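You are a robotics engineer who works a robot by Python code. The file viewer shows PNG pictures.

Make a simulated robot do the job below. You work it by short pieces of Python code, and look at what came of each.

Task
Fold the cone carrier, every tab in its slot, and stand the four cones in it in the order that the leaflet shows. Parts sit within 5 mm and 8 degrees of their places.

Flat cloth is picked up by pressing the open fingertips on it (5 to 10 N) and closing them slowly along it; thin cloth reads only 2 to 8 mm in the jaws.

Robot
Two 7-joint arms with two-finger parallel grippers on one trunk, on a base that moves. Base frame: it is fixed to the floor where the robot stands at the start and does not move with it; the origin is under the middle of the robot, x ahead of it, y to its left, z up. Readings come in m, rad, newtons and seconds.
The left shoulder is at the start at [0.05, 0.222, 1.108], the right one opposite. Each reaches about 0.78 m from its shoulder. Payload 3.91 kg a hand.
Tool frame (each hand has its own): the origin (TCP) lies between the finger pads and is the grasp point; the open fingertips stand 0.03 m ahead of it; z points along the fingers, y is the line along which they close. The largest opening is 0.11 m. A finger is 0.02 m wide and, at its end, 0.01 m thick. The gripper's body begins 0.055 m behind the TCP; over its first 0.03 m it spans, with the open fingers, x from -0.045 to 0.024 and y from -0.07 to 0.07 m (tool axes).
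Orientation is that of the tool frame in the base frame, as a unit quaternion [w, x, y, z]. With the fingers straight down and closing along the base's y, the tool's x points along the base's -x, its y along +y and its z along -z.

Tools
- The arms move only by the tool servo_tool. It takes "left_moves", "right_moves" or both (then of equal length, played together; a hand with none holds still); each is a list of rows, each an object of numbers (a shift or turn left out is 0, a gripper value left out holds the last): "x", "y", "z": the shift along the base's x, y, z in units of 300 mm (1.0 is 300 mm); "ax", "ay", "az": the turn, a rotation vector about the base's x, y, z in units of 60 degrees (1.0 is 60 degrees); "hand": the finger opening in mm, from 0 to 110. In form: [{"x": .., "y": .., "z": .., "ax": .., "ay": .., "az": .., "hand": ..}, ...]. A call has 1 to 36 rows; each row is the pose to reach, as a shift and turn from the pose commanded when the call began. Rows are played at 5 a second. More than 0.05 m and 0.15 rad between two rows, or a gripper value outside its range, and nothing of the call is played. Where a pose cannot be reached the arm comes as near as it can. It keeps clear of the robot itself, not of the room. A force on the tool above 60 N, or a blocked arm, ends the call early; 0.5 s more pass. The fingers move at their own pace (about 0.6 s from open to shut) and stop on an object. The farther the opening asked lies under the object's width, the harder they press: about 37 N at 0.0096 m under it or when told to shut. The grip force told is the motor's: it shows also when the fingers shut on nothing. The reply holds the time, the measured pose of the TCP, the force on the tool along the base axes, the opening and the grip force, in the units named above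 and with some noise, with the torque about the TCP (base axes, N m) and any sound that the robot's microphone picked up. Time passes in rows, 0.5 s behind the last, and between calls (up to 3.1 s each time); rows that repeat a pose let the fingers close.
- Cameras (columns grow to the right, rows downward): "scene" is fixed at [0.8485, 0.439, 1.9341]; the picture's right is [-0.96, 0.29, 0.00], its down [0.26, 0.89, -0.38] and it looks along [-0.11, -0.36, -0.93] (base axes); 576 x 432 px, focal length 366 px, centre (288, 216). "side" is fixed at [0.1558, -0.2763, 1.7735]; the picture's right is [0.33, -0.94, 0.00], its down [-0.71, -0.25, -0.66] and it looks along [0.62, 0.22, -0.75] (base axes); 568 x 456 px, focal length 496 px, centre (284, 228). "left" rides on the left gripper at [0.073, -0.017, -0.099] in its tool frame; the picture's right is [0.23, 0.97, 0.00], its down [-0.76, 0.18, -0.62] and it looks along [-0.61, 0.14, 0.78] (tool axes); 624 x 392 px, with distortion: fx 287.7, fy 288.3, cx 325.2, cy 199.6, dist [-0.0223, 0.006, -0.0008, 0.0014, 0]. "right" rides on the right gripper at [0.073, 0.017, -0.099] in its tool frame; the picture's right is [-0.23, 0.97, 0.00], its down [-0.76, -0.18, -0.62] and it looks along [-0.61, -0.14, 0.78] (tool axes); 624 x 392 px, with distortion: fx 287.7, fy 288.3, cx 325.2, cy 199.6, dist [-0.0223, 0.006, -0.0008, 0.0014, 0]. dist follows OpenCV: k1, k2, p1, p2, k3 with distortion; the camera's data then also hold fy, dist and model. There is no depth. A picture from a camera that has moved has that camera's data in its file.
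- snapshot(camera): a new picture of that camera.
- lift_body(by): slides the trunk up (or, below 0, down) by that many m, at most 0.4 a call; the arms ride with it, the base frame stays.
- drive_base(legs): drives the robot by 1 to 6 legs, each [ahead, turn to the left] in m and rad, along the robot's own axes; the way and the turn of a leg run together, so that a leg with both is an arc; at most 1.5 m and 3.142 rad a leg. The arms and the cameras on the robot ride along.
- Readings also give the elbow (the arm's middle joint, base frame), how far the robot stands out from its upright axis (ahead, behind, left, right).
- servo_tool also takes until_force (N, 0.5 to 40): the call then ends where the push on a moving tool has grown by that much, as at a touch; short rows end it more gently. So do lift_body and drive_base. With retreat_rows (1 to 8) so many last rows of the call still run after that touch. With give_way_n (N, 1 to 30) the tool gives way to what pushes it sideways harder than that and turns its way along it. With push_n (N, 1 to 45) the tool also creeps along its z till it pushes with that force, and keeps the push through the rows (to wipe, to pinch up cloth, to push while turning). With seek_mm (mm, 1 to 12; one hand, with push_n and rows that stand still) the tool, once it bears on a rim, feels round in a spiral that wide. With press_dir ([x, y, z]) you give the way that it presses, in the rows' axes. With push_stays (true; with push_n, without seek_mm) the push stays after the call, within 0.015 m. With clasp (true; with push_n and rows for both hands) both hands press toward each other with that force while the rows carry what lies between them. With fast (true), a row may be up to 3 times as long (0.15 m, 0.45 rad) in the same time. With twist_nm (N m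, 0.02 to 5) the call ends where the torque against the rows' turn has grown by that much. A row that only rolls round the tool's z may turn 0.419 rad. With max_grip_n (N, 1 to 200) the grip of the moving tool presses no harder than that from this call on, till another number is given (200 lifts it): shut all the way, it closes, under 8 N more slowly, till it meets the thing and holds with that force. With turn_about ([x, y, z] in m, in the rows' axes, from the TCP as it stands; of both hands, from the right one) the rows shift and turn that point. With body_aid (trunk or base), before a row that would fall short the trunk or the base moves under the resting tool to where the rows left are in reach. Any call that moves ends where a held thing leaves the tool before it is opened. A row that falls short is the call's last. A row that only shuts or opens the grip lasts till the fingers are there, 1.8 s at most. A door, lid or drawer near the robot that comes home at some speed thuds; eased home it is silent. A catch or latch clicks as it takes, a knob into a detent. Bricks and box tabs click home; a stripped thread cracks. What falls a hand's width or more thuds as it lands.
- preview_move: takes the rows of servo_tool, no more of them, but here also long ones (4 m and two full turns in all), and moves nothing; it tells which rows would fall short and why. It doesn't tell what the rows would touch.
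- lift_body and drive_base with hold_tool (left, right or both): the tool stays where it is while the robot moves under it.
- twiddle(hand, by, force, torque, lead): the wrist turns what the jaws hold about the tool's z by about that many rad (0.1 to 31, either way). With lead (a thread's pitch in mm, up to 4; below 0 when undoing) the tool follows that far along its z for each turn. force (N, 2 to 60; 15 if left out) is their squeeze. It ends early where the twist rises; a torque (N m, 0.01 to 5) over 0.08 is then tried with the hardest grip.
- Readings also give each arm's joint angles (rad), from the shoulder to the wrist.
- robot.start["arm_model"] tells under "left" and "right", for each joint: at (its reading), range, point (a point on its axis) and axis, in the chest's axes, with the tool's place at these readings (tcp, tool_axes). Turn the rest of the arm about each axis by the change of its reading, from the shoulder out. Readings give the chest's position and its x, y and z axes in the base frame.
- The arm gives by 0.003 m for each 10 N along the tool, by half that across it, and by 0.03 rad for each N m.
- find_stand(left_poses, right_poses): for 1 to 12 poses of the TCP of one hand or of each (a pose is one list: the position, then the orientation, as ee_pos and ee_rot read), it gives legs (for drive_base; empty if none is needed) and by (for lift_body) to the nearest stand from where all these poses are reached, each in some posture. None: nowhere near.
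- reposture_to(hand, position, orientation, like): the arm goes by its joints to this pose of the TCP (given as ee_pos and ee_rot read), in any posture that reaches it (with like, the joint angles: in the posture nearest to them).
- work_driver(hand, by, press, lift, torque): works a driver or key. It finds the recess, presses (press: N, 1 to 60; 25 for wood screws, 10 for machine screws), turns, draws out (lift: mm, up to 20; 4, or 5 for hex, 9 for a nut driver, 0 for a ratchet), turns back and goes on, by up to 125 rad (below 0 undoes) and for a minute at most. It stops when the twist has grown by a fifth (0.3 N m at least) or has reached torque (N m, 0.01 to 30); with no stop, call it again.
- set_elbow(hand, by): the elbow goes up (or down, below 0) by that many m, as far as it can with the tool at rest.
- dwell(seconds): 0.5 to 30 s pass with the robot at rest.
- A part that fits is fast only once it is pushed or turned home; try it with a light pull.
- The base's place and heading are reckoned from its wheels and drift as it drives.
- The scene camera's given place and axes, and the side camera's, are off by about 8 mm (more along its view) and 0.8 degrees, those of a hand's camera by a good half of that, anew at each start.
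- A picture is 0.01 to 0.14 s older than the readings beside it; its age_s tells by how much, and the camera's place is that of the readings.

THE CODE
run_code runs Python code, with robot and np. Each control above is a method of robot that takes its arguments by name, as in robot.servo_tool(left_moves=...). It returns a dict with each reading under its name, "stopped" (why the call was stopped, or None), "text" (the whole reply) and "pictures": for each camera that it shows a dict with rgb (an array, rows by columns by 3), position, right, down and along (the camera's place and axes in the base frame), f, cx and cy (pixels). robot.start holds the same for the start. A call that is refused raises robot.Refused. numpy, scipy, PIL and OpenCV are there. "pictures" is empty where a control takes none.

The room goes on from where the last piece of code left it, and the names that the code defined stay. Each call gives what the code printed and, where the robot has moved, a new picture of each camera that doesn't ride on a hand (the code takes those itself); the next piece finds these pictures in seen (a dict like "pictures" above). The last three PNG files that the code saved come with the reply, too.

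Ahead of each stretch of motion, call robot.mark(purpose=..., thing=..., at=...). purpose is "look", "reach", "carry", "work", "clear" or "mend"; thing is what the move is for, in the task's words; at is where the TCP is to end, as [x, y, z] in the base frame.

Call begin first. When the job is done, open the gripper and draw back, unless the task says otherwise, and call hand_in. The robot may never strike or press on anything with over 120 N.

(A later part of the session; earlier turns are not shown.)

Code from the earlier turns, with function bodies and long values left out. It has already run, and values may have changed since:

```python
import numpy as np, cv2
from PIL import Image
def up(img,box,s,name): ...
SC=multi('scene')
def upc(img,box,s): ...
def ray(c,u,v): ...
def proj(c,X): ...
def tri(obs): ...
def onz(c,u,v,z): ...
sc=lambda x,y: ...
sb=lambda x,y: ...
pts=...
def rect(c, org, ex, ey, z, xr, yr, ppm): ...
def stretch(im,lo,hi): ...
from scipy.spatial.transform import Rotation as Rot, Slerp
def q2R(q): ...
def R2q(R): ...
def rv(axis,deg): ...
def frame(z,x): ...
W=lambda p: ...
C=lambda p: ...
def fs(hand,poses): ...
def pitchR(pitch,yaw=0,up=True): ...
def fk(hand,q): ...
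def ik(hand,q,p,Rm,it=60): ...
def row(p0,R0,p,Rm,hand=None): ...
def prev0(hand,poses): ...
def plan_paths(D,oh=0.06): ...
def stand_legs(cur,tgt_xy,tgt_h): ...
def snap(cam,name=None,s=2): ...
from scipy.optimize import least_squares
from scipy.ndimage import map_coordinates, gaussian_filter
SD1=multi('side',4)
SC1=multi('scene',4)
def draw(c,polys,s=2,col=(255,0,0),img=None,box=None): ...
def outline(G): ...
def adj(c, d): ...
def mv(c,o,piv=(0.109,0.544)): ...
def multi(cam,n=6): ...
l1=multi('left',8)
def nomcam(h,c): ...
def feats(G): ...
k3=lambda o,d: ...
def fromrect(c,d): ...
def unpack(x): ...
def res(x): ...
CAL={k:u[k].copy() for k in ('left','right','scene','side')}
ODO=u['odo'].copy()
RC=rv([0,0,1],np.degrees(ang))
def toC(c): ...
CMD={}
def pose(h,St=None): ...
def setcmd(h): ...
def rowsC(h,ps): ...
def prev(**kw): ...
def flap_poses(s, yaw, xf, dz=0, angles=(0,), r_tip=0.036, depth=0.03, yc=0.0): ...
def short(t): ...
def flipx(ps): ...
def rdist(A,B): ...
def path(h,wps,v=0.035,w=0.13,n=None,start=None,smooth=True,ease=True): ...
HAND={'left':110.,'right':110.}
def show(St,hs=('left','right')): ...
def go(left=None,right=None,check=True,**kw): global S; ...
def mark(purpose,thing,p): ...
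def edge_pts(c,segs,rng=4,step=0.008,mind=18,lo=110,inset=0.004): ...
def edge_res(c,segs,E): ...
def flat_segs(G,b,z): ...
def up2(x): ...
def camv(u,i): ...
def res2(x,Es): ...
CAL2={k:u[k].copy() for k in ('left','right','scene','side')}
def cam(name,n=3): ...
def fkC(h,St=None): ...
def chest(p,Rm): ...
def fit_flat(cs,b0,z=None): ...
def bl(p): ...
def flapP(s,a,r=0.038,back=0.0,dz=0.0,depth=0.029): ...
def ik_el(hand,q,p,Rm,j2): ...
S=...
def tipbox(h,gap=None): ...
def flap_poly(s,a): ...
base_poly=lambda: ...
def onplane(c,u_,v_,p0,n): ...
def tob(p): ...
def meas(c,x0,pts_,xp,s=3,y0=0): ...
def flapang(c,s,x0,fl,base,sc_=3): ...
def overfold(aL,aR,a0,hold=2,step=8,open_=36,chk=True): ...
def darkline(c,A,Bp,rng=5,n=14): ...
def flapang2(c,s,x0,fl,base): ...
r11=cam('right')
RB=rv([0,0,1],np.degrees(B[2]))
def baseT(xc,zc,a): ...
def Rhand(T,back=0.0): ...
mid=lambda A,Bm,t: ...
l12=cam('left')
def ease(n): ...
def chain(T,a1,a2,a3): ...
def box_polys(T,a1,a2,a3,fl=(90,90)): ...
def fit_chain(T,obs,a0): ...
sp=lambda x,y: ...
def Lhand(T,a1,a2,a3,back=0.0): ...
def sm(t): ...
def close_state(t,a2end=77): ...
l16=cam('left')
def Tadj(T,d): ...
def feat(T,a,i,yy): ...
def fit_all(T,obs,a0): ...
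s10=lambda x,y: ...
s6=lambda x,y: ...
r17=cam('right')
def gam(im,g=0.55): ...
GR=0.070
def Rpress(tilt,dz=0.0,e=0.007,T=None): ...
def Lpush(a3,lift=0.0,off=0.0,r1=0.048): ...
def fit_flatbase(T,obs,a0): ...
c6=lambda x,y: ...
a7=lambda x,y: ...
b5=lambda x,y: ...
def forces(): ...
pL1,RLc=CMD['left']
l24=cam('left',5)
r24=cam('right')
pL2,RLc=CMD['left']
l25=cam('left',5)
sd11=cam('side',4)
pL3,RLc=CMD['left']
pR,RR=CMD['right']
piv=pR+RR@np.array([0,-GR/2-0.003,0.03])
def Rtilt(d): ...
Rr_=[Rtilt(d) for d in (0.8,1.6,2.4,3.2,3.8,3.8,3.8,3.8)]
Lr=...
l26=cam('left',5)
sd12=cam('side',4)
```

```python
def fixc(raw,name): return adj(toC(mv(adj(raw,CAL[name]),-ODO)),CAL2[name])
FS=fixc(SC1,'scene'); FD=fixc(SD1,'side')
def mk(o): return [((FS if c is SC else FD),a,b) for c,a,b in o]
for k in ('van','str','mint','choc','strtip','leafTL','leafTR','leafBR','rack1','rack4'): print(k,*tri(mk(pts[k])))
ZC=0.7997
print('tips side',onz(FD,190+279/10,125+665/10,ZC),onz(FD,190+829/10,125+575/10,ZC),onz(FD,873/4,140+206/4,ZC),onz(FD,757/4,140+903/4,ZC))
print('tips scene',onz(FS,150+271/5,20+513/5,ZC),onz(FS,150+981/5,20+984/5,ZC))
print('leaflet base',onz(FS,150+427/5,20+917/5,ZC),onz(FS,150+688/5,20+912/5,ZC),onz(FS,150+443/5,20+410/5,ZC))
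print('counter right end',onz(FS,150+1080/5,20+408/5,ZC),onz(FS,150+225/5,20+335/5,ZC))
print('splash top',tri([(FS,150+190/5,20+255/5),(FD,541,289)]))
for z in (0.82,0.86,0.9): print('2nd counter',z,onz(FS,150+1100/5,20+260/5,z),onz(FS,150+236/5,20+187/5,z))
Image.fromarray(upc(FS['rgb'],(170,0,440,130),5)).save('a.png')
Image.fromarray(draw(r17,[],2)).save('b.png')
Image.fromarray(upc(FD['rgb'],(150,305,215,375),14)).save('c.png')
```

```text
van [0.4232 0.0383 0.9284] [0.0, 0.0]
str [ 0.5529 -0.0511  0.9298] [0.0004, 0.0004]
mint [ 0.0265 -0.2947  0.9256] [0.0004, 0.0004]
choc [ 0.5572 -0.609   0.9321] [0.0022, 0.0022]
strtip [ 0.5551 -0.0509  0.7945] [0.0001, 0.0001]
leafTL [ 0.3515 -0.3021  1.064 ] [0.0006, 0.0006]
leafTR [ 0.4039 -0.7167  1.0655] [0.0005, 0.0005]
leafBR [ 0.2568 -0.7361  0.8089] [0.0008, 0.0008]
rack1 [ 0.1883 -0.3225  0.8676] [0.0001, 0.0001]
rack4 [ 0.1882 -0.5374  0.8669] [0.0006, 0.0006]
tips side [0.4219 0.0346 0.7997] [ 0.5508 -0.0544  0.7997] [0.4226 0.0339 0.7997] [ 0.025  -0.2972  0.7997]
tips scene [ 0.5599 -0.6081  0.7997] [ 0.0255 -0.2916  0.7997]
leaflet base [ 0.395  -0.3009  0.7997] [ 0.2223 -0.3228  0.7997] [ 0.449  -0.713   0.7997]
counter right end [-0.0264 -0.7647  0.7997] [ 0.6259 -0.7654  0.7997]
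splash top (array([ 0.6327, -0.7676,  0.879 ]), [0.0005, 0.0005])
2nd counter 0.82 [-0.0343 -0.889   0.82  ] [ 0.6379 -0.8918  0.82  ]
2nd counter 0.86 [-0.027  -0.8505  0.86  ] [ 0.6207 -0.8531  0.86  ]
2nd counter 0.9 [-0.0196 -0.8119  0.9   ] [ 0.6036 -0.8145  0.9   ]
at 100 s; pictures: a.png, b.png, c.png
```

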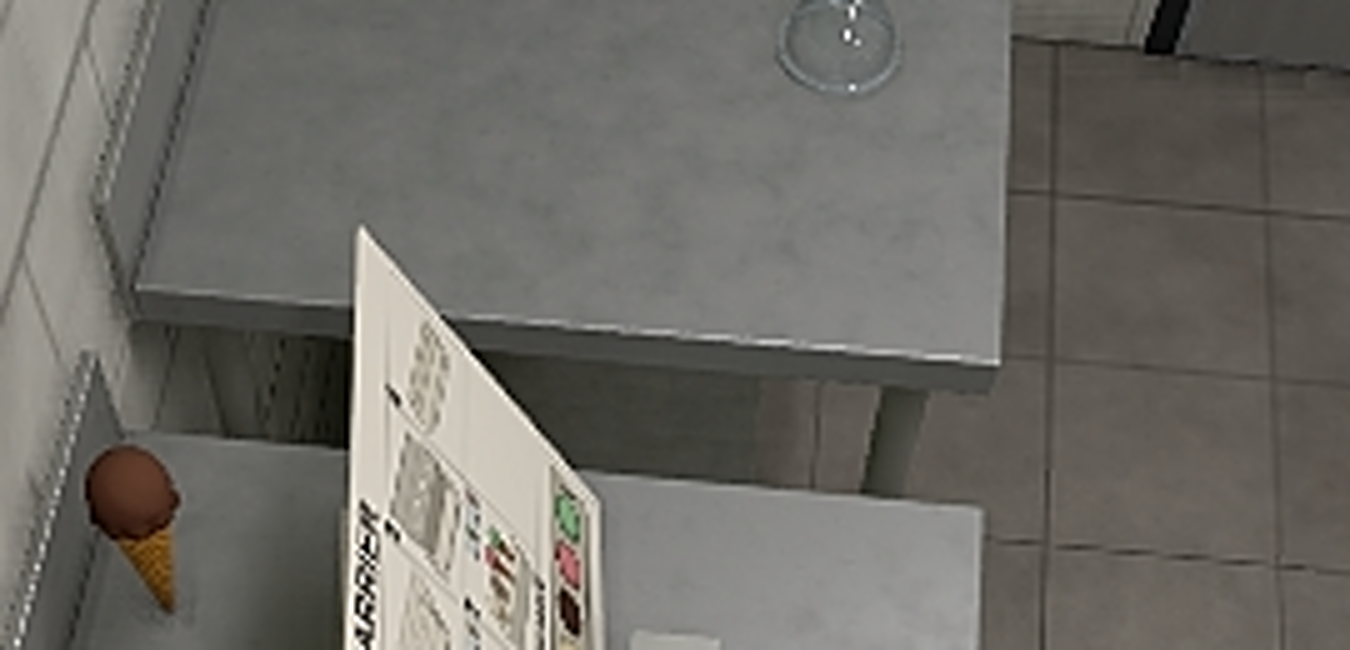

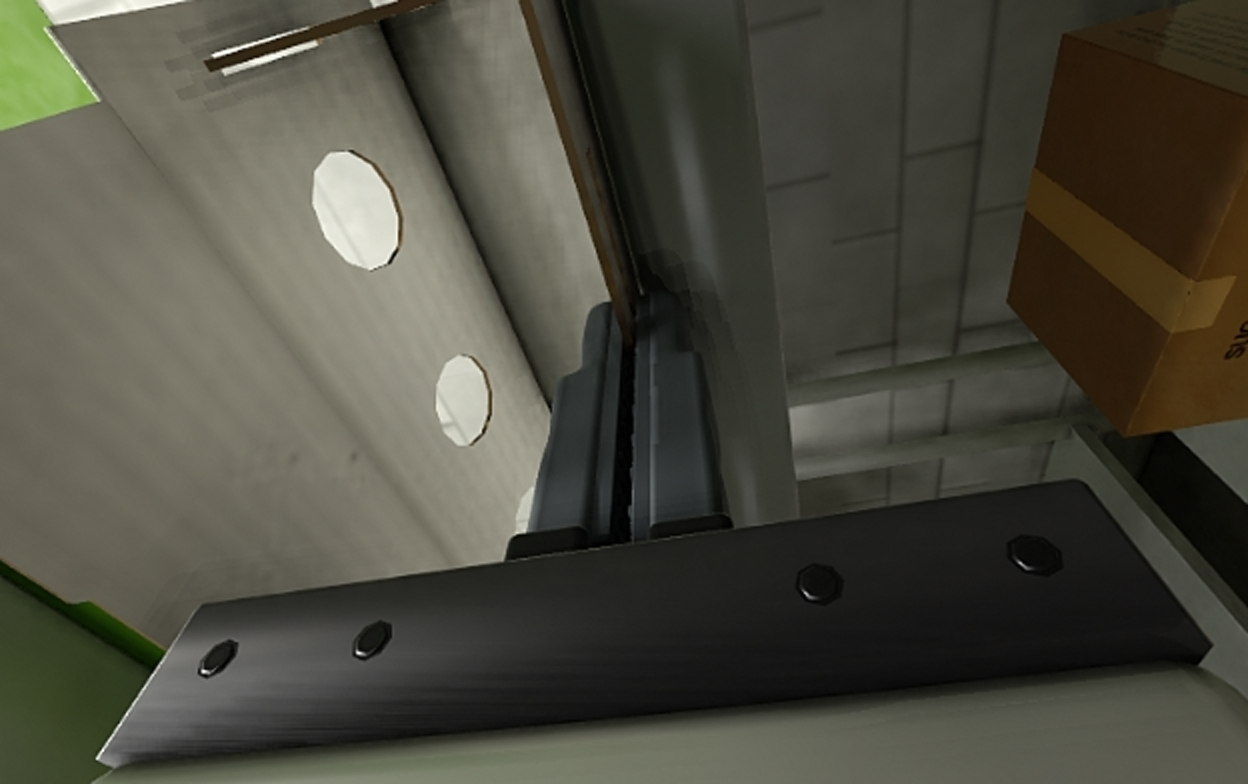

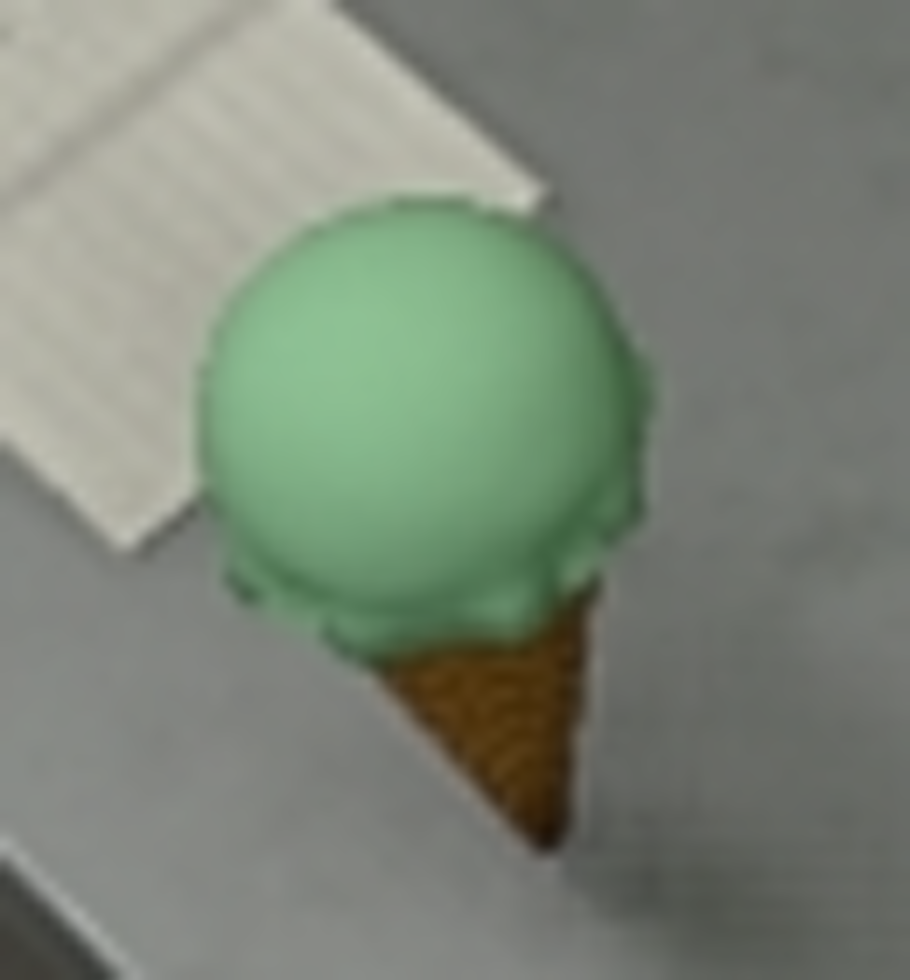

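```python
def ortho(c,ax,rr=(-0.045,0.045),zr=(-0.01,0.17),ppm=5000):
    v=np.array([ax[0],ax[1],0])-c['position']*[1,1,0]; v/=np.linalg.norm(v); e=np.array([v[1],-v[0],0])
    xs=np.arange(rr[0],rr[1],1/ppm); zs=np.arange(zr[1],zr[0],-1/ppm); X,Z=np.meshgrid(xs,zs)
    Wp=np.array([ax[0],ax[1],ZC])+X[...,None]*e+Z[...,None]*np.array([0,0,1.])
    uv=proj(c,Wp.reshape(-1,3)).reshape(X.shape+(2,)).astype(np.float32)
    im=cv2.remap(c['rgb'],uv[...,0]-0.5,uv[...,1]-0.5,cv2.INTER_CUBIC).copy()
    for z in np.arange(0,0.161,0.02): y=int((zr[1]-z)*ppm); cv2.line(im,(0,y),(25,y),(255,0,0),1); cv2.putText(im,'%d'%round(z*1000),(27,y+4),0,0.4,(255,0,0))
    x=int(-rr[0]*ppm); cv2.line(im,(x,0),(x,im.shape[0]),(255,0,0),1)
    return im
CONE={'van':np.array([0.4232,0.0375]),'str':np.array([0.553,-0.0515]),'mint':np.array([0.026,-0.2947]),'choc':np.array([0.558,-0.6085])}
Image.fromarray(np.hstack([ortho(l16,CONE['van']),ortho(l12,CONE['van']),ortho(r11,CONE['mint'])])).save('a.png')
```

```text
at 100 s; pictures: a.png
```

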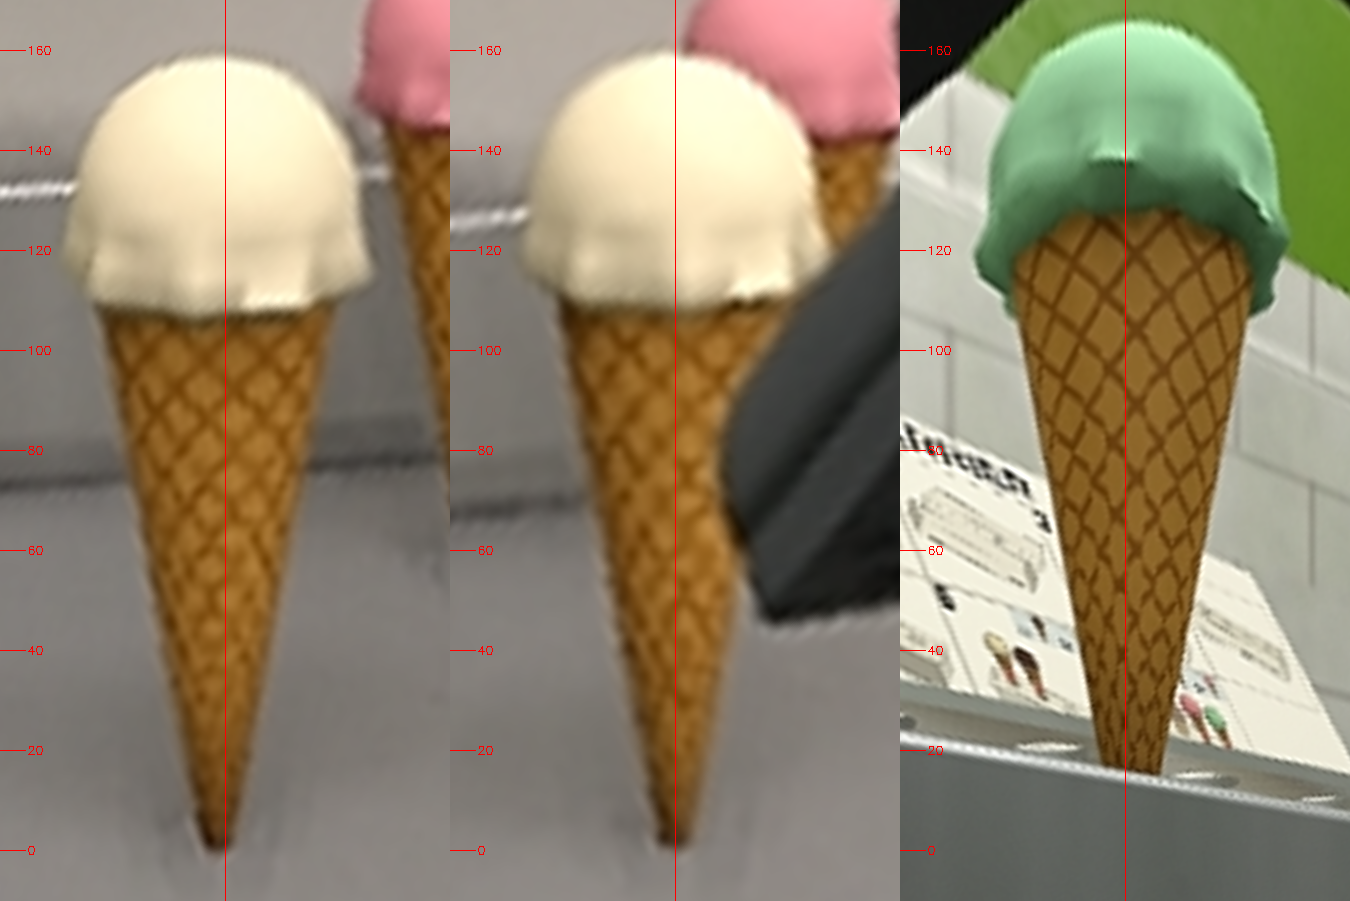

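```python
pL4,RLc=CMD['left']; pR,RR=CMD['right']
HAND['right']=70
def wafR(yaw,pitch=22): return pitchR(pitch,yaw,True)
Rtrav=(np.array([-0.13,-0.20,1.03]),wafR(15))
Lr=[(pL4+[-0.004,0.004,0.001],RLc,110),(pL4+[-0.006,0.018,0.001],RLc,110)]+[(pL4+[dx,0.020,0.001],RLc,110) for dx in (-0.002,0.008,0.020,0.032,0.043,0.050)]
Rr_=[(pR+[0,0,0.002],RR,70),(pR+[0,0,0.012],RR,70)]+path('right',[(pR+[-0.02,-0.01,0.06],mid(RR,Rtrav[1],0.12),70),(np.array([-0.06,-0.11,1.0]),mid(RR,Rtrav[1],0.4),74)],start=(pR+[0,0,0.012],RR),n=6,ease=False)
mark('carry','cone carrier',Lr[-1][0])
go(left=Lr,right=Rr_)
sd13=cam('side',4); sc13=cam('scene',4)
Image.fromarray(draw(sd13,[],6,box=(30,200,200,360))).save('c.png'); Image.fromarray(draw(sc13,[],7,box=(300,235,390,380))).save('a.png')
```

```text
t 101.7 stopped None {}
left p [-0.0384  0.0007  0.7851] cmd [-0.0387 -0.0002  0.7856] rot err 0.5 F [-0.0539 -0.1308 -0.5   ] M [ 0.0146  0.0169 -0.02  ] gap 0.1098 0.1 q [1.23, 0.302, -1.866, 1.714, -0.075, -1.463, 0.305]
right p [-0.0613 -0.1126  0.9949] cmd [-0.06 -0.11  1.  ] rot err 0.2 F [ 0.0308  0.4462 -0.8   ] M [-0.0015 -0.0223  0.01  ] gap 0.0746 0.0 q [1.866, 0.419, -1.585, 1.689, 1.312, -1.628, -1.023]
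  >> left joints allow a turn about the tool's z of: [4.014, -3.665]
  >> right joints allow a turn about the tool's z of: [4.189, -1.92]
at 102 s; pictures: scene, side, c.png, a.png
```

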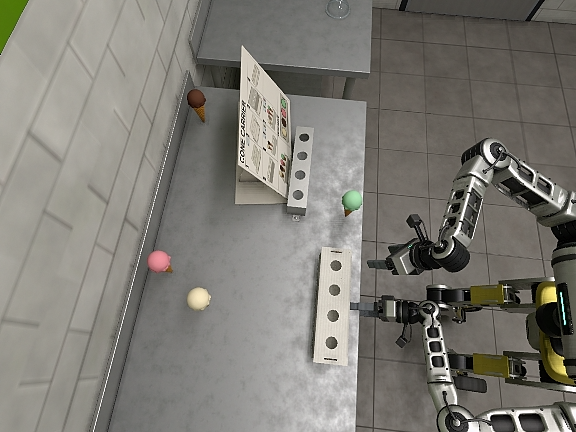

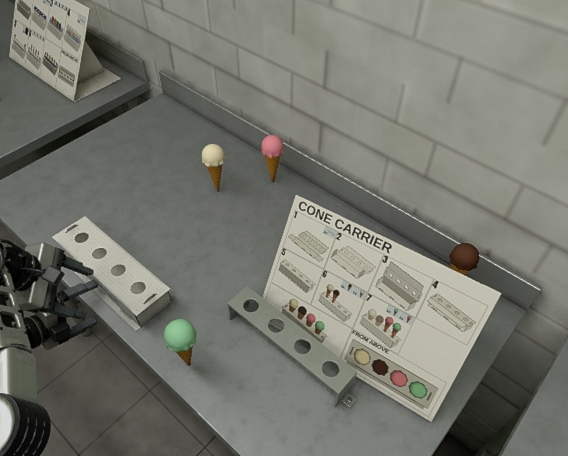

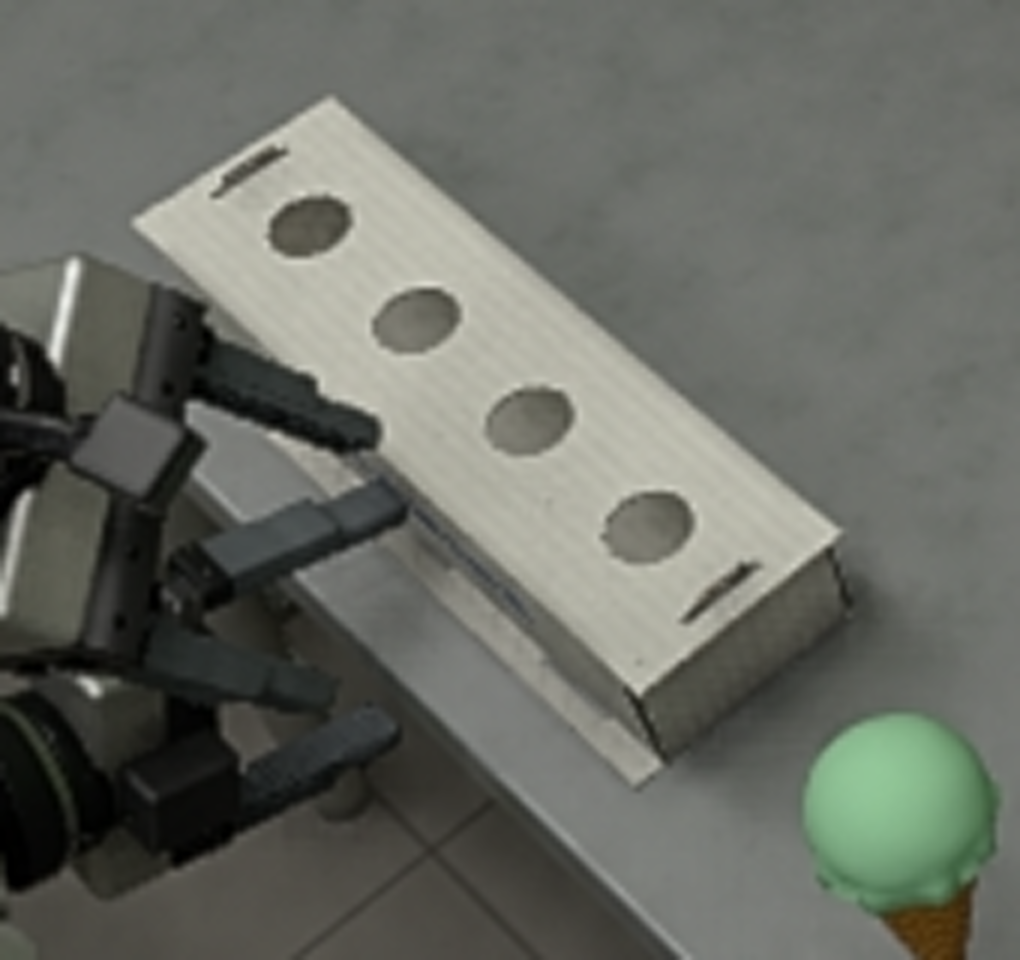

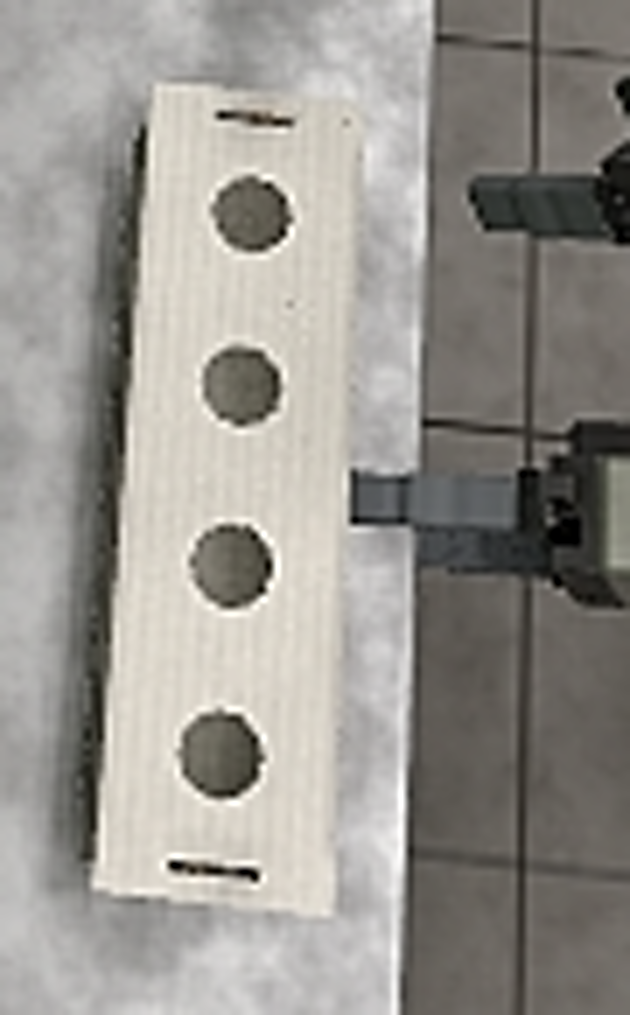

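```python
ZTOP=0.8667
c6=lambda x,y:(30+x/6,200+y/6); a7=lambda x,y:(300+x/7,235+y/7)
HO=[]
for a_,b_ in zip(((310,226),(416,320),(529,421),(647,527)),((220,755),(232,566),(242,386),(251,214))):
    print(tri([(sd13,*c6(*a_)),(sc13,*a7(*b_))]),onz(sd13,*c6(*a_),ZTOP),onz(sc13,*a7(*b_),ZTOP)); HO.append((onz(sd13,*c6(*a_),ZTOP)+onz(sc13,*a7(*b_),ZTOP))/2)
HO=np.array(HO)
def stance():
    A=RC.T@np.array(S['chest axes']).T; c=C(S['chest position']); return np.array([c[0],c[1],np.degrees(np.arctan2(A[1,0],A[0,0])),c[2]])
print(stance())
def emu(stn,ps):
    c=stance(); Rr=rv([0,0,1],c[2]-stn[2])
    return [(Rr@(np.array(t[0])-[stn[0],stn[1],stn[3]])+[c[0],c[1],c[3]],Rr@t[1]) for t in ps]
ZG=ZC+0.091; PAST=0.017
def grip(xy,yaw,dz=0.0,back=0.0,pitch=22):
    Rm=wafR(yaw,pitch); return np.array([xy[0],xy[1],ZG+dz])-Rm[:,2]*(0.03-PAST+back),Rm
Ltrav=(np.array([-0.07,0.14,0.97]),wafR(-10))
sV=(-0.31,-0.03,-2.6,1.13)
print('L trav',prev(left=[(CMD['left'][0]+[-0.05,0.02,0.03],CMD['left'][1]),Ltrav]))
for yw in (-45,-65,-80):
    print('van',yw,short(prev(left=[Ltrav]+emu(sV,[grip(CONE['van'],-15,back=0.08),grip(CONE['van'],-15),grip(CONE['van'],-15,0.09),grip(HO[0],yw,0.09),grip(HO[0],yw),grip(HO[0],yw,back=0.07)]))))
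print('R trav',prev(right=[Rtrav]))
for sC in ((-0.27,-0.95,90,1.13),(-0.27,-0.90,80,1.13),(-0.25,-0.95,90,1.13)):
  for yw in (50,60):
    print('choc',sC,yw,short(prev(right=[Rtrav]+emu(sC,[grip(CONE['choc'],yw,back=0.08),grip(CONE['choc'],yw),grip(CONE['choc'],yw,0.03,back=0.1)]))))
sF=(-0.55,-0.02,0,1.13)
for k in (1,2,3): print('place',k,short(prev(right=[Rtrav]+emu(sF,[grip(HO[k],60,0.09),grip(HO[k],60),grip(HO[k],60,back=0.07)]))))
print('mint',short(prev(right=[Rtrav]+emu(sF,[grip(CONE['mint'],10,back=0.08),grip(CONE['mint'],10),grip(CONE['mint'],10,0.09)]))))
for sS in ((-0.30,0.05,30,1.13),(-0.28,0.05,35,1.13)): print('str',short(prev(right=[Rtrav]+emu(sS,[grip(CONE['str'],10,back=0.08),grip(CONE['str'],10),grip(CONE['str'],10,0.2,back=0.1)]))))
for h,ps in (('right',[grip(CONE['choc'],60)]),('right',[grip(CONE['str'],10)])): print(fs(h,ps))
```

```text
(array([0.0564, 0.1083, 0.8652]), [0.0001, 0.0001]) [0.056  0.1068 0.8667] [0.0565 0.1084 0.8667]
(array([0.0562, 0.0367, 0.866 ]), [0.0002, 0.0002]) [0.0562 0.0359 0.8667] [0.0561 0.0368 0.8667]
(array([ 0.0564, -0.0351,  0.8657]), [0.0001, 0.0001]) [ 0.0562 -0.036   0.8667] [ 0.0564 -0.0349  0.8667]
(array([ 0.0565, -0.107 ,  0.8662]), [0.0004, 0.0004]) [ 0.056  -0.1072  0.8667] [ 0.0569 -0.107   0.8667]
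[-0.5695 -0.0096 -2.2613  1.0511]
L trav every row is in reach
van -45 left hand would fall short: row 5, 6, 7 (row 5: joint 4 at its end (1 is at the shoulder); short by 0.038 m and 0.052 rad; the last pose is in reach w
van -65 every row is in reach
van -80 every row is in reach
R trav every row is in reach
choc (-0.27, -0.95, 90, 1.13) 50 right hand would fall short: row 2 (row 2: joint 4 at its end (1 is at the shoulder); short by 0.6 m and 0.942 rad; another posture of the arm reaches
choc (-0.27, -0.95, 90, 1.13) 60 right hand would fall short: row 2 (row 2: joint 4 at its end (1 is at the shoulder); short by 0.605 m and 0.785 rad; another posture of the arm reach
choc (-0.27, -0.9, 80, 1.13) 50 right hand would fall short: row 3 (row 3: joint 3 at its end (1 is at the shoulder); short by 0.031 m and 0.0 rad; another posture of the arm reaches
choc (-0.27, -0.9, 80, 1.13) 60 every row is in reach
choc (-0.25, -0.95, 90, 1.13) 50 right hand would fall short: row 2 (row 2: joint 4 at its end (1 is at the shoulder); short by 0.584 m and 0.942 rad; another posture of the arm reach
choc (-0.25, -0.95, 90, 1.13) 60 right hand would fall short: row 2 (row 2: joint 4 at its end (1 is at the shoulder); short by 0.595 m and 0.785 rad; another posture of the arm reach
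place 1 every row is in reach
place 2 every row is in reach
place 3 every row is in reach
mint every row is in reach
str every row is in reach
str every row is in reach
{'stopped': None, 'text': 'legs: [[0.0, -0.876], [0.5858, 0.0], [0.0, 1.4]]\nby: -0.1', 'legs': [[0.0, -0.876], [0.5858, 0.0], [0.0, 1.4]], 'by': -0.1}
{'stopped': None, 'text': 'legs: [[0.0, 0.38], [0.4039, 0.0], [0.0, -0.119]]\nby: 0.0', 'legs': [[0.0, 0.38], [0.4039, 0.0], [0.0, -0.119]], 'by': 0.0}
at 102 s; pictures: scene, side
```

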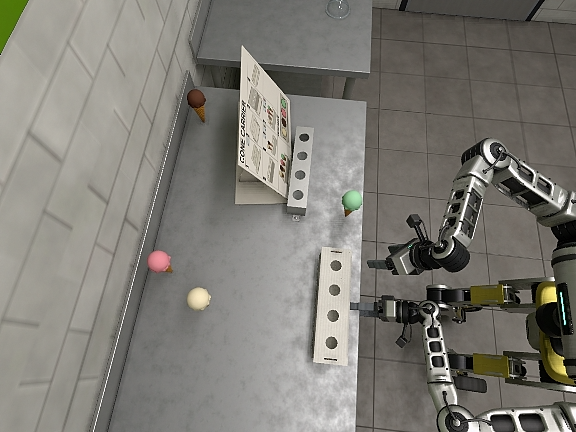

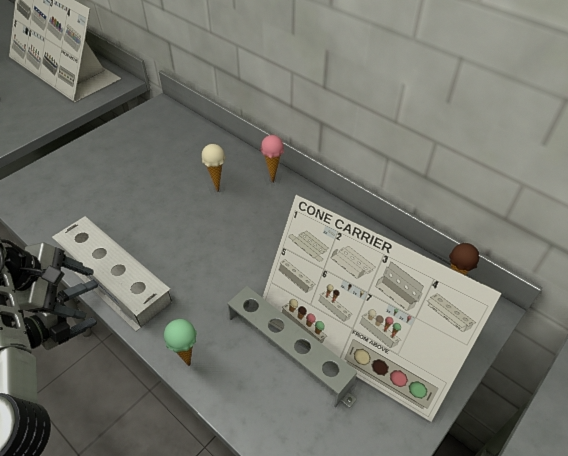

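```python
l0=CMD['left']
pl=path('left',[(l0[0]+[-0.045,0.012,0.015],l0[1],105),(np.array([-0.10,0.07,0.90]),mid(l0[1],Ltrav[1],0.5),85),Ltrav+(76,)],v=0.035,w=0.14)
pr=path('right',[Rtrav+(76,)],n=len(pl))
mark('reach','vanilla cone',grip(CONE['van'],-15)[0])
if go(left=pl,right=pr):
    S=robot.lift_body(by=0.08); 
    for h in CMD: CMD[h]=(CMD[h][0]+[0,0,0.08],CMD[h][1])
    show(S); print(stance(),C(S['left_elbow']),C(S['right_elbow']),S['stands out'])
```

```text
t 105.3 stopped None {}
left p [-0.0702  0.1412  0.9711] cmd [-0.07  0.14  0.97] rot err 0.6 F [-0.4846  0.1231 -0.2   ] M [-0.0238 -0.0208  0.01  ] gap 0.0759 0.1 q [2.079, 0.937, -2.168, 2.323, 0.37, -1.059, -1.398]
right p [-0.1305 -0.2006  1.0241] cmd [-0.13 -0.2   1.03] rot err 0.4 F [-0.5846  0.6231  0.2   ] M [ 0.0008 -0.0538 -0.01  ] gap 0.0758 0.1 q [1.934, 1.204, -1.754, 2.466, 0.658, -0.995, -1.827]
  >> left joints allow a turn about the tool's z of: [1.92, -6.283]
  >> right joints allow a turn about the tool's z of: [6.283, -1.571]
t 106.8 stopped None {}
left p [-0.0717  0.1413  1.0485] cmd [-0.07  0.14  1.05] rot err 0.5 F [-0.1462 -0.1692 -0.1   ] M [-0.0315 -0.0023 -0.01  ] gap 0.0759 0.1 q [2.087, 0.932, -2.182, 2.323, 0.367, -1.058, -1.388]
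right p [-0.1309 -0.1997  1.1032] cmd [-0.13 -0.2   1.11] rot err 0.2 F [ 0.7154  0.623  -0.3   ] M [-0.03  0.02 -0.01] gap 0.0758 0.0 q [1.948, 1.203, -1.773, 2.466, 0.653, -0.991, -1.819]
[-0.5706 -0.0095 -2.2613  1.13  ] [-0.3292  0.4331  1.2134] [-0.4192 -0.5079  1.1765] [0.53, 0.293, 0.52, 0.551]
at 107 s; pictures: scene, side
```

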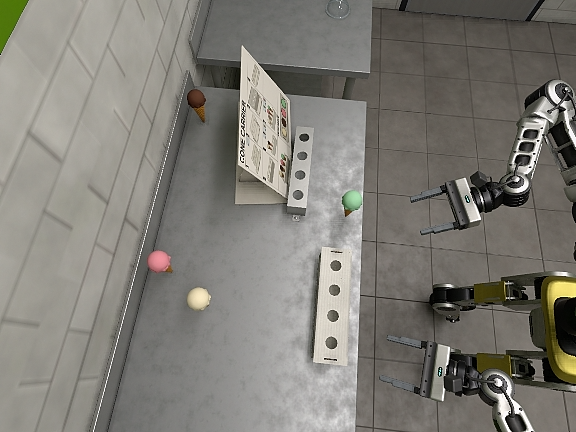

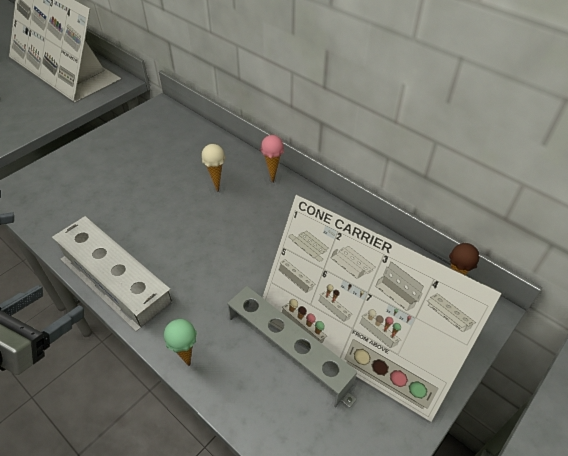

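```python
CMD['right']=(CMD['right'][0]+[-0.0007,0,-0.006],CMD['right'][1]); CMD['left']=(CMD['left'][0]+[-0.0008,0.001,-0.0003],CMD['left'][1])
def drive(legs,**kw):
    global S
    o0=np.array(S['robot x, y, heading']); S=robot.drive_base(legs=[[float(a),float(b)] for a,b in legs],**kw); o1=np.array(S['robot x, y, heading'])
    Rz=rv([0,0,1],np.degrees(o1[2]-o0[2]))
    for h in CMD:
        p=Rz@(W(CMD[h][0])-[o0[0],o0[1],0])+[o1[0],o1[1],0]; CMD[h]=(C(p),Rz@CMD[h][1])
    show(S); print('stance',stance(),'elbows',C(S['left_elbow']),C(S['right_elbow']))
mark('reach','vanilla cone',grip(CONE['van'],-15)[0])
drive([[0.26,0]])
def cone_polys(xy,c,z0=None,axis=None):
    z0=ZC if z0 is None else z0; b=np.array([xy[0],xy[1],z0]); ax=np.array([0,0,1.]) if axis is None else axis
    v=b-c['position']; e=np.cross(v,ax); e/=np.linalg.norm(e); out=[]
    for s in(1,-1): out.append([b+s*e*0.003,b+ax*0.112+s*e*(0.003+0.192*0.112)])
    cen=b+ax*0.131; w=cen-c['position']; d=np.linalg.norm(w); w/=d; e2=np.cross(w,e); e2/=np.linalg.norm(e2); e1=np.cross(e2,w); r=0.028
    out.append([cen-w*r*r/d+r*np.sqrt(1-(r/d)**2)*(np.cos(t)*e1+np.sin(t)*e2) for t in np.linspace(0,2*np.pi,25)])
    f=np.cross(ax,e); out.append([b+0.003*(np.cos(t)*e+np.sin(t)*f) for t in np.linspace(0,2*np.pi,9)])
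    return out
l27=cam('left'); Image.fromarray(draw(l27,cone_polys(CONE['van'],l27)+cone_polys(CONE['str'],l27),2)).save('a.png')
```

```text
t 109.0 stopped None {}
left p [0.185  0.1296 1.0499] cmd [0.1829 0.1322 1.0497] rot err 0.8 F [ 0.8769 -0.2847 -0.6   ] M [-0.0062  0.0408 -0.02  ] gap 0.0759 0.0 q [2.089, 0.932, -2.18, 2.323, 0.368, -1.058, -1.388]
right p [ 0.125  -0.2124  1.1038] cmd [ 0.1237 -0.2089  1.104 ] rot err 0.3 F [-0.423   1.0154  0.    ] M [0.0146 0.0169 0.03  ] gap 0.0758 0.1 q [1.95, 1.203, -1.772, 2.464, 0.654, -0.991, -1.82]
stance [-0.3145 -0.0217 -2.3562  1.1296] elbows [-0.076   0.4241  1.2144] [-0.1655 -0.5201  1.1726]
at 109 s; pictures: scene, side, a.png
```

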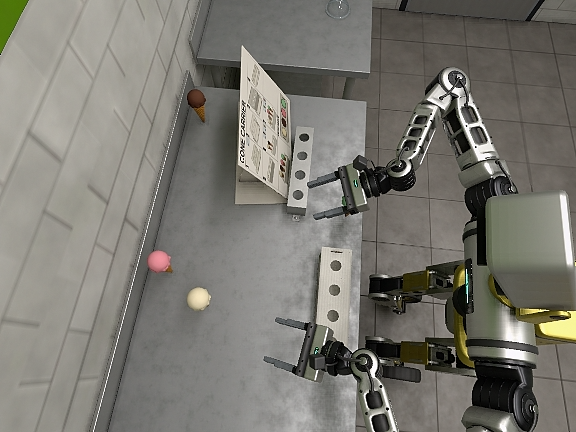

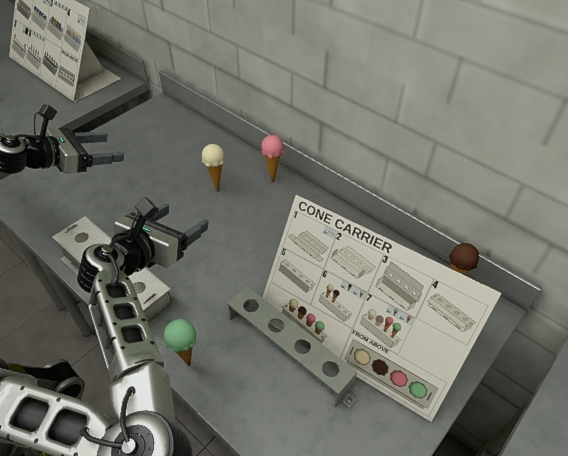

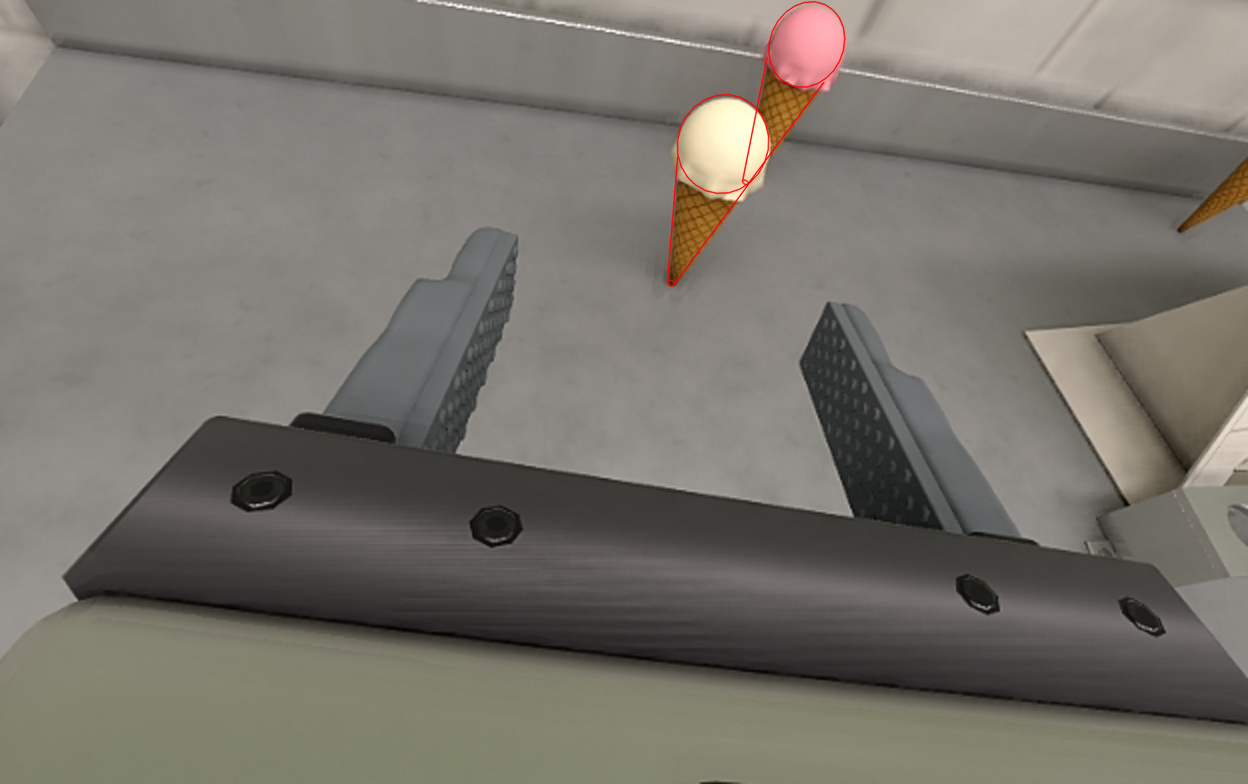

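```python
MOUNT={h:adj(adj(nomcam(h,l1),CAL[h]),CAL2[h]) for h in ('left','right')}
def tool_from_cam(c,h):
    m=MOUNT[h]; Am=np.stack([m['right'],m['down'],m['along']],1); Ac=np.stack([c['right'],c['down'],c['along']],1); Rm=Ac@Am.T
    return c['position']-Rm@m['position'],Rm
def cam_at(c,h,p,Rm):
    m=MOUNT[h]; e=dict(c); e['position']=p+Rm@m['position']
    for k in('right','down','along'): e[k]=Rm@m[k]
    return e
def sync(h,c=None,w=0.5):
    ps=[pose(h)[0]]+([tool_from_cam(c,h)[0]] if c else [])
    CMD[h]=(CMD[h][0]+w*(np.mean(ps,0)-CMD[h][0]),CMD[h][1])
def look(h,w=0.5):
    c=cam(h,3); sync(h,c,w); return cam_at(c,h,*CMD[h])
def orange(im):
    f=im.astype(float); return (f[...,0]-f[...,2])/(f.sum(2)+30)
def fit_cone(c,xy,z0=None,zs=np.linspace(0.012,0.10,16),free_z=False,tilt=False,verbose=True,rg=(9,4,3)):
    g=orange(c['rgb']); z0=ZC if z0 is None else z0; x=np.array([xy[0],xy[1],z0,0,0.])
    def edges(x,z,s):
        ax=np.array([x[3],x[4],1.]); ax/=np.linalg.norm(ax); b=x[:3]; v=b+ax*z-c['position']; e=np.cross(v,ax); e/=np.linalg.norm(e)
        d=np.linalg.norm(np.cross(v,ax)); r=0.003+0.192*z; k=(r+0.192*-(v@ax))/d   # tangent point shift
        f=-np.cross(ax,e); f=f if f@v<0 else -f
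        k=np.clip(k,-.9,.9); q=lambda zz:b+ax*zz+(0.003+0.192*zz)*(s*e*np.sqrt(1-k*k)+k*f)
        return q(z),q(z+0.002),b+ax*z
    for r_ in rg:
        M=[]
        for z in zs:
            for s in(1,-1):
                uv,u2,uc=proj(c,edges(x,z,s)); d=(u2-uv)/np.linalg.norm(u2-uv); n=np.array([-d[1],d[0]]); n=n if n@(uc-uv)>0 else -n
                if not(3<uv[0]<620 and 3<uv[1]<388): continue
                t=np.arange(-r_-2,r_+2.01,.25); pr=np.mean([map_coordinates(g,[uv[1]+t*n[1]+k*d[1]-.5,uv[0]+t*n[0]+k*d[0]-.5],order=1) for k in(-1,0,1)],0)
                gr=pr[6:]-pr[:-6]; j=np.argmax(gr)
                if gr[j]<0.1 or j<2 or j>len(gr)-3: continue
                wv=np.clip(gr[max(0,j-5):j+6]-0.4*gr[j],0,None); M.append((z,s,uv+n*(wv@t[3:-3][max(0,j-5):j+6])/wv.sum(),n))
        idx=[0,1]+([2] if free_z else [])+([3,4] if tilt else [])
        def f(y):
            xx=x.copy(); xx[idx]=y; return np.array([(proj(c,edges(xx,z,s)[0])[0]-m)@n for z,s,m,n in M])
        s_=least_squares(f,x[idx],loss='soft_l1',f_scale=0.5,x_scale=0.01); x[idx]=s_.x
    if verbose: print('cone fit',x,'n',len(M),'rms',np.sqrt(np.mean(s_.fun**2)).round(2))
    return x
l27=look('left',0.8); print(CMD['left'][0]); fit_cone(l27,CONE['van'])
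print('tip',onz(l27,672/2,284/2,ZC),'choc tip',onz(l27,1182/2,230/2,ZC))
pre=grip(CONE['van'],-15,back=0.055)
mark('reach','vanilla cone',grip(CONE['van'],-15)[0])
go(left=path('left',[(pre[0]+[-0.06,0.02,0.05],mid(CMD['left'][1],pre[1],0.7)),pre],v=0.035))
print('elbow',C(S['left_elbow']))
l28=look('left'); xv=fit_cone(l28,CONE['van'])
Image.fromarray(draw(l28,cone_polys(xv,l28),2)).save('a.png')
```

```text
[0.1845 0.1295 1.0497]
cone fit [0.4256 0.0406 0.7997 0.     0.    ] n 30 rms 0.12
tip [0.4234 0.0421 0.7997] choc tip [ 0.5644 -0.601   0.7997]
t 111.1 stopped None {}
left p [0.3622 0.0557 0.9179] cmd [0.3623 0.0538 0.9162] rot err 0.5 F [-0.1846 -0.0769  0.3   ] M [-0.02 -0.03  0.  ] gap 0.0759 0.1 q [1.581, 0.431, -2.096, 1.363, 0.093, -0.611, -1.234]
  >> left joints allow a turn about the tool's z of: [2.269, -5.76]
elbow [0.0248 0.2953 1.1258]
cone fit [0.4253 0.0358 0.7997 0.     0.    ] n 30 rms 0.17
at 111 s; pictures: scene, side, a.png
```

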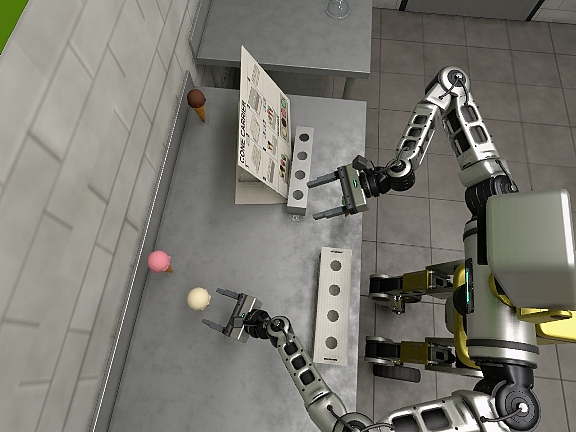

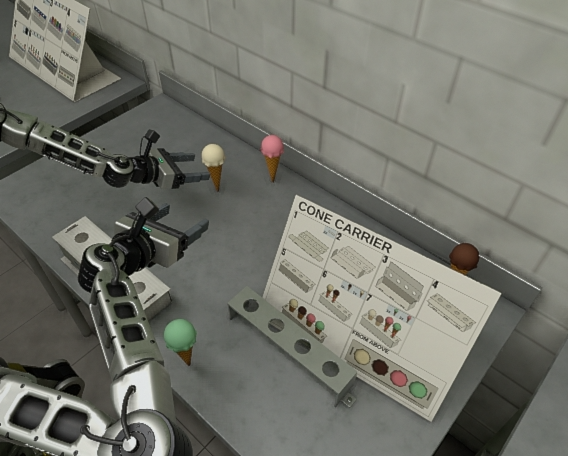

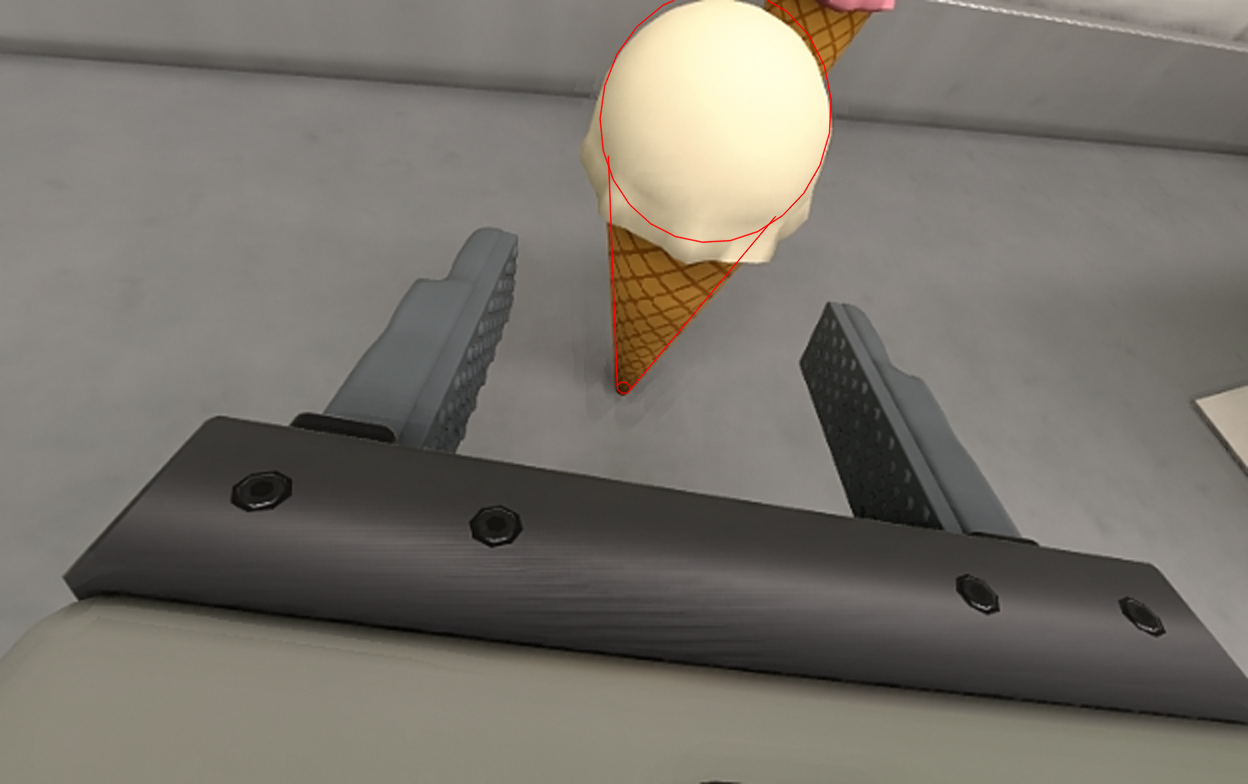

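```python
def sync(h,c=None,w=0.5):
    T_=[pose(h)]+([tool_from_cam(c,h)] if c else [])
    dr=np.mean([Rot.from_matrix(t[1]@CMD[h][1].T).as_rotvec() for t in T_],0)
    CMD[h]=(CMD[h][0]+w*(np.mean([t[0] for t in T_],0)-CMD[h][0]),Rot.from_rotvec(w*dr).as_matrix()@CMD[h][1])
l28=look('left',0.6); xv=fit_cone(l28,xv)
gv=grip(xv,-15)
go(left=path('left',[gv+(68,)],v=0.018))
l29=look('left',0.3); xv2=fit_cone(l29,xv,zs=np.linspace(0.03,0.095,14))
p,Rm=CMD['left']; print('cone axis at grip height in tool',Rm.T@(np.r_[xv2[:2],ZG]-p),Rm.T@(np.r_[xv[:2],ZG]-p))
Image.fromarray(draw(l29,cone_polys(xv,l29),2)).save('a.png')
```

```text
cone fit [0.4255 0.0362 0.7997 0.     0.    ] n 30 rms 0.24
t 112.7 stopped None {}
left p [0.4131 0.0373 0.894 ] cmd [0.4138 0.0393 0.8956] rot err 0.4 F [-0.5077  0.4385 -0.2   ] M [0.   0.   0.02] gap 0.068 0.0 q [1.47, 0.237, -2.073, 0.955, 0.094, -0.424, -1.234]
  >> left joints allow a turn about the tool's z of: [2.269, -5.236]
cone fit [0.4252 0.0383 0.7997 0.     0.    ] n 25 rms 0.14
cone axis at grip height in tool [ 0.0001 -0.0027  0.012 ] [ 0.0004 -0.0008  0.0128]
at 113 s; pictures: scene, side, a.png
```

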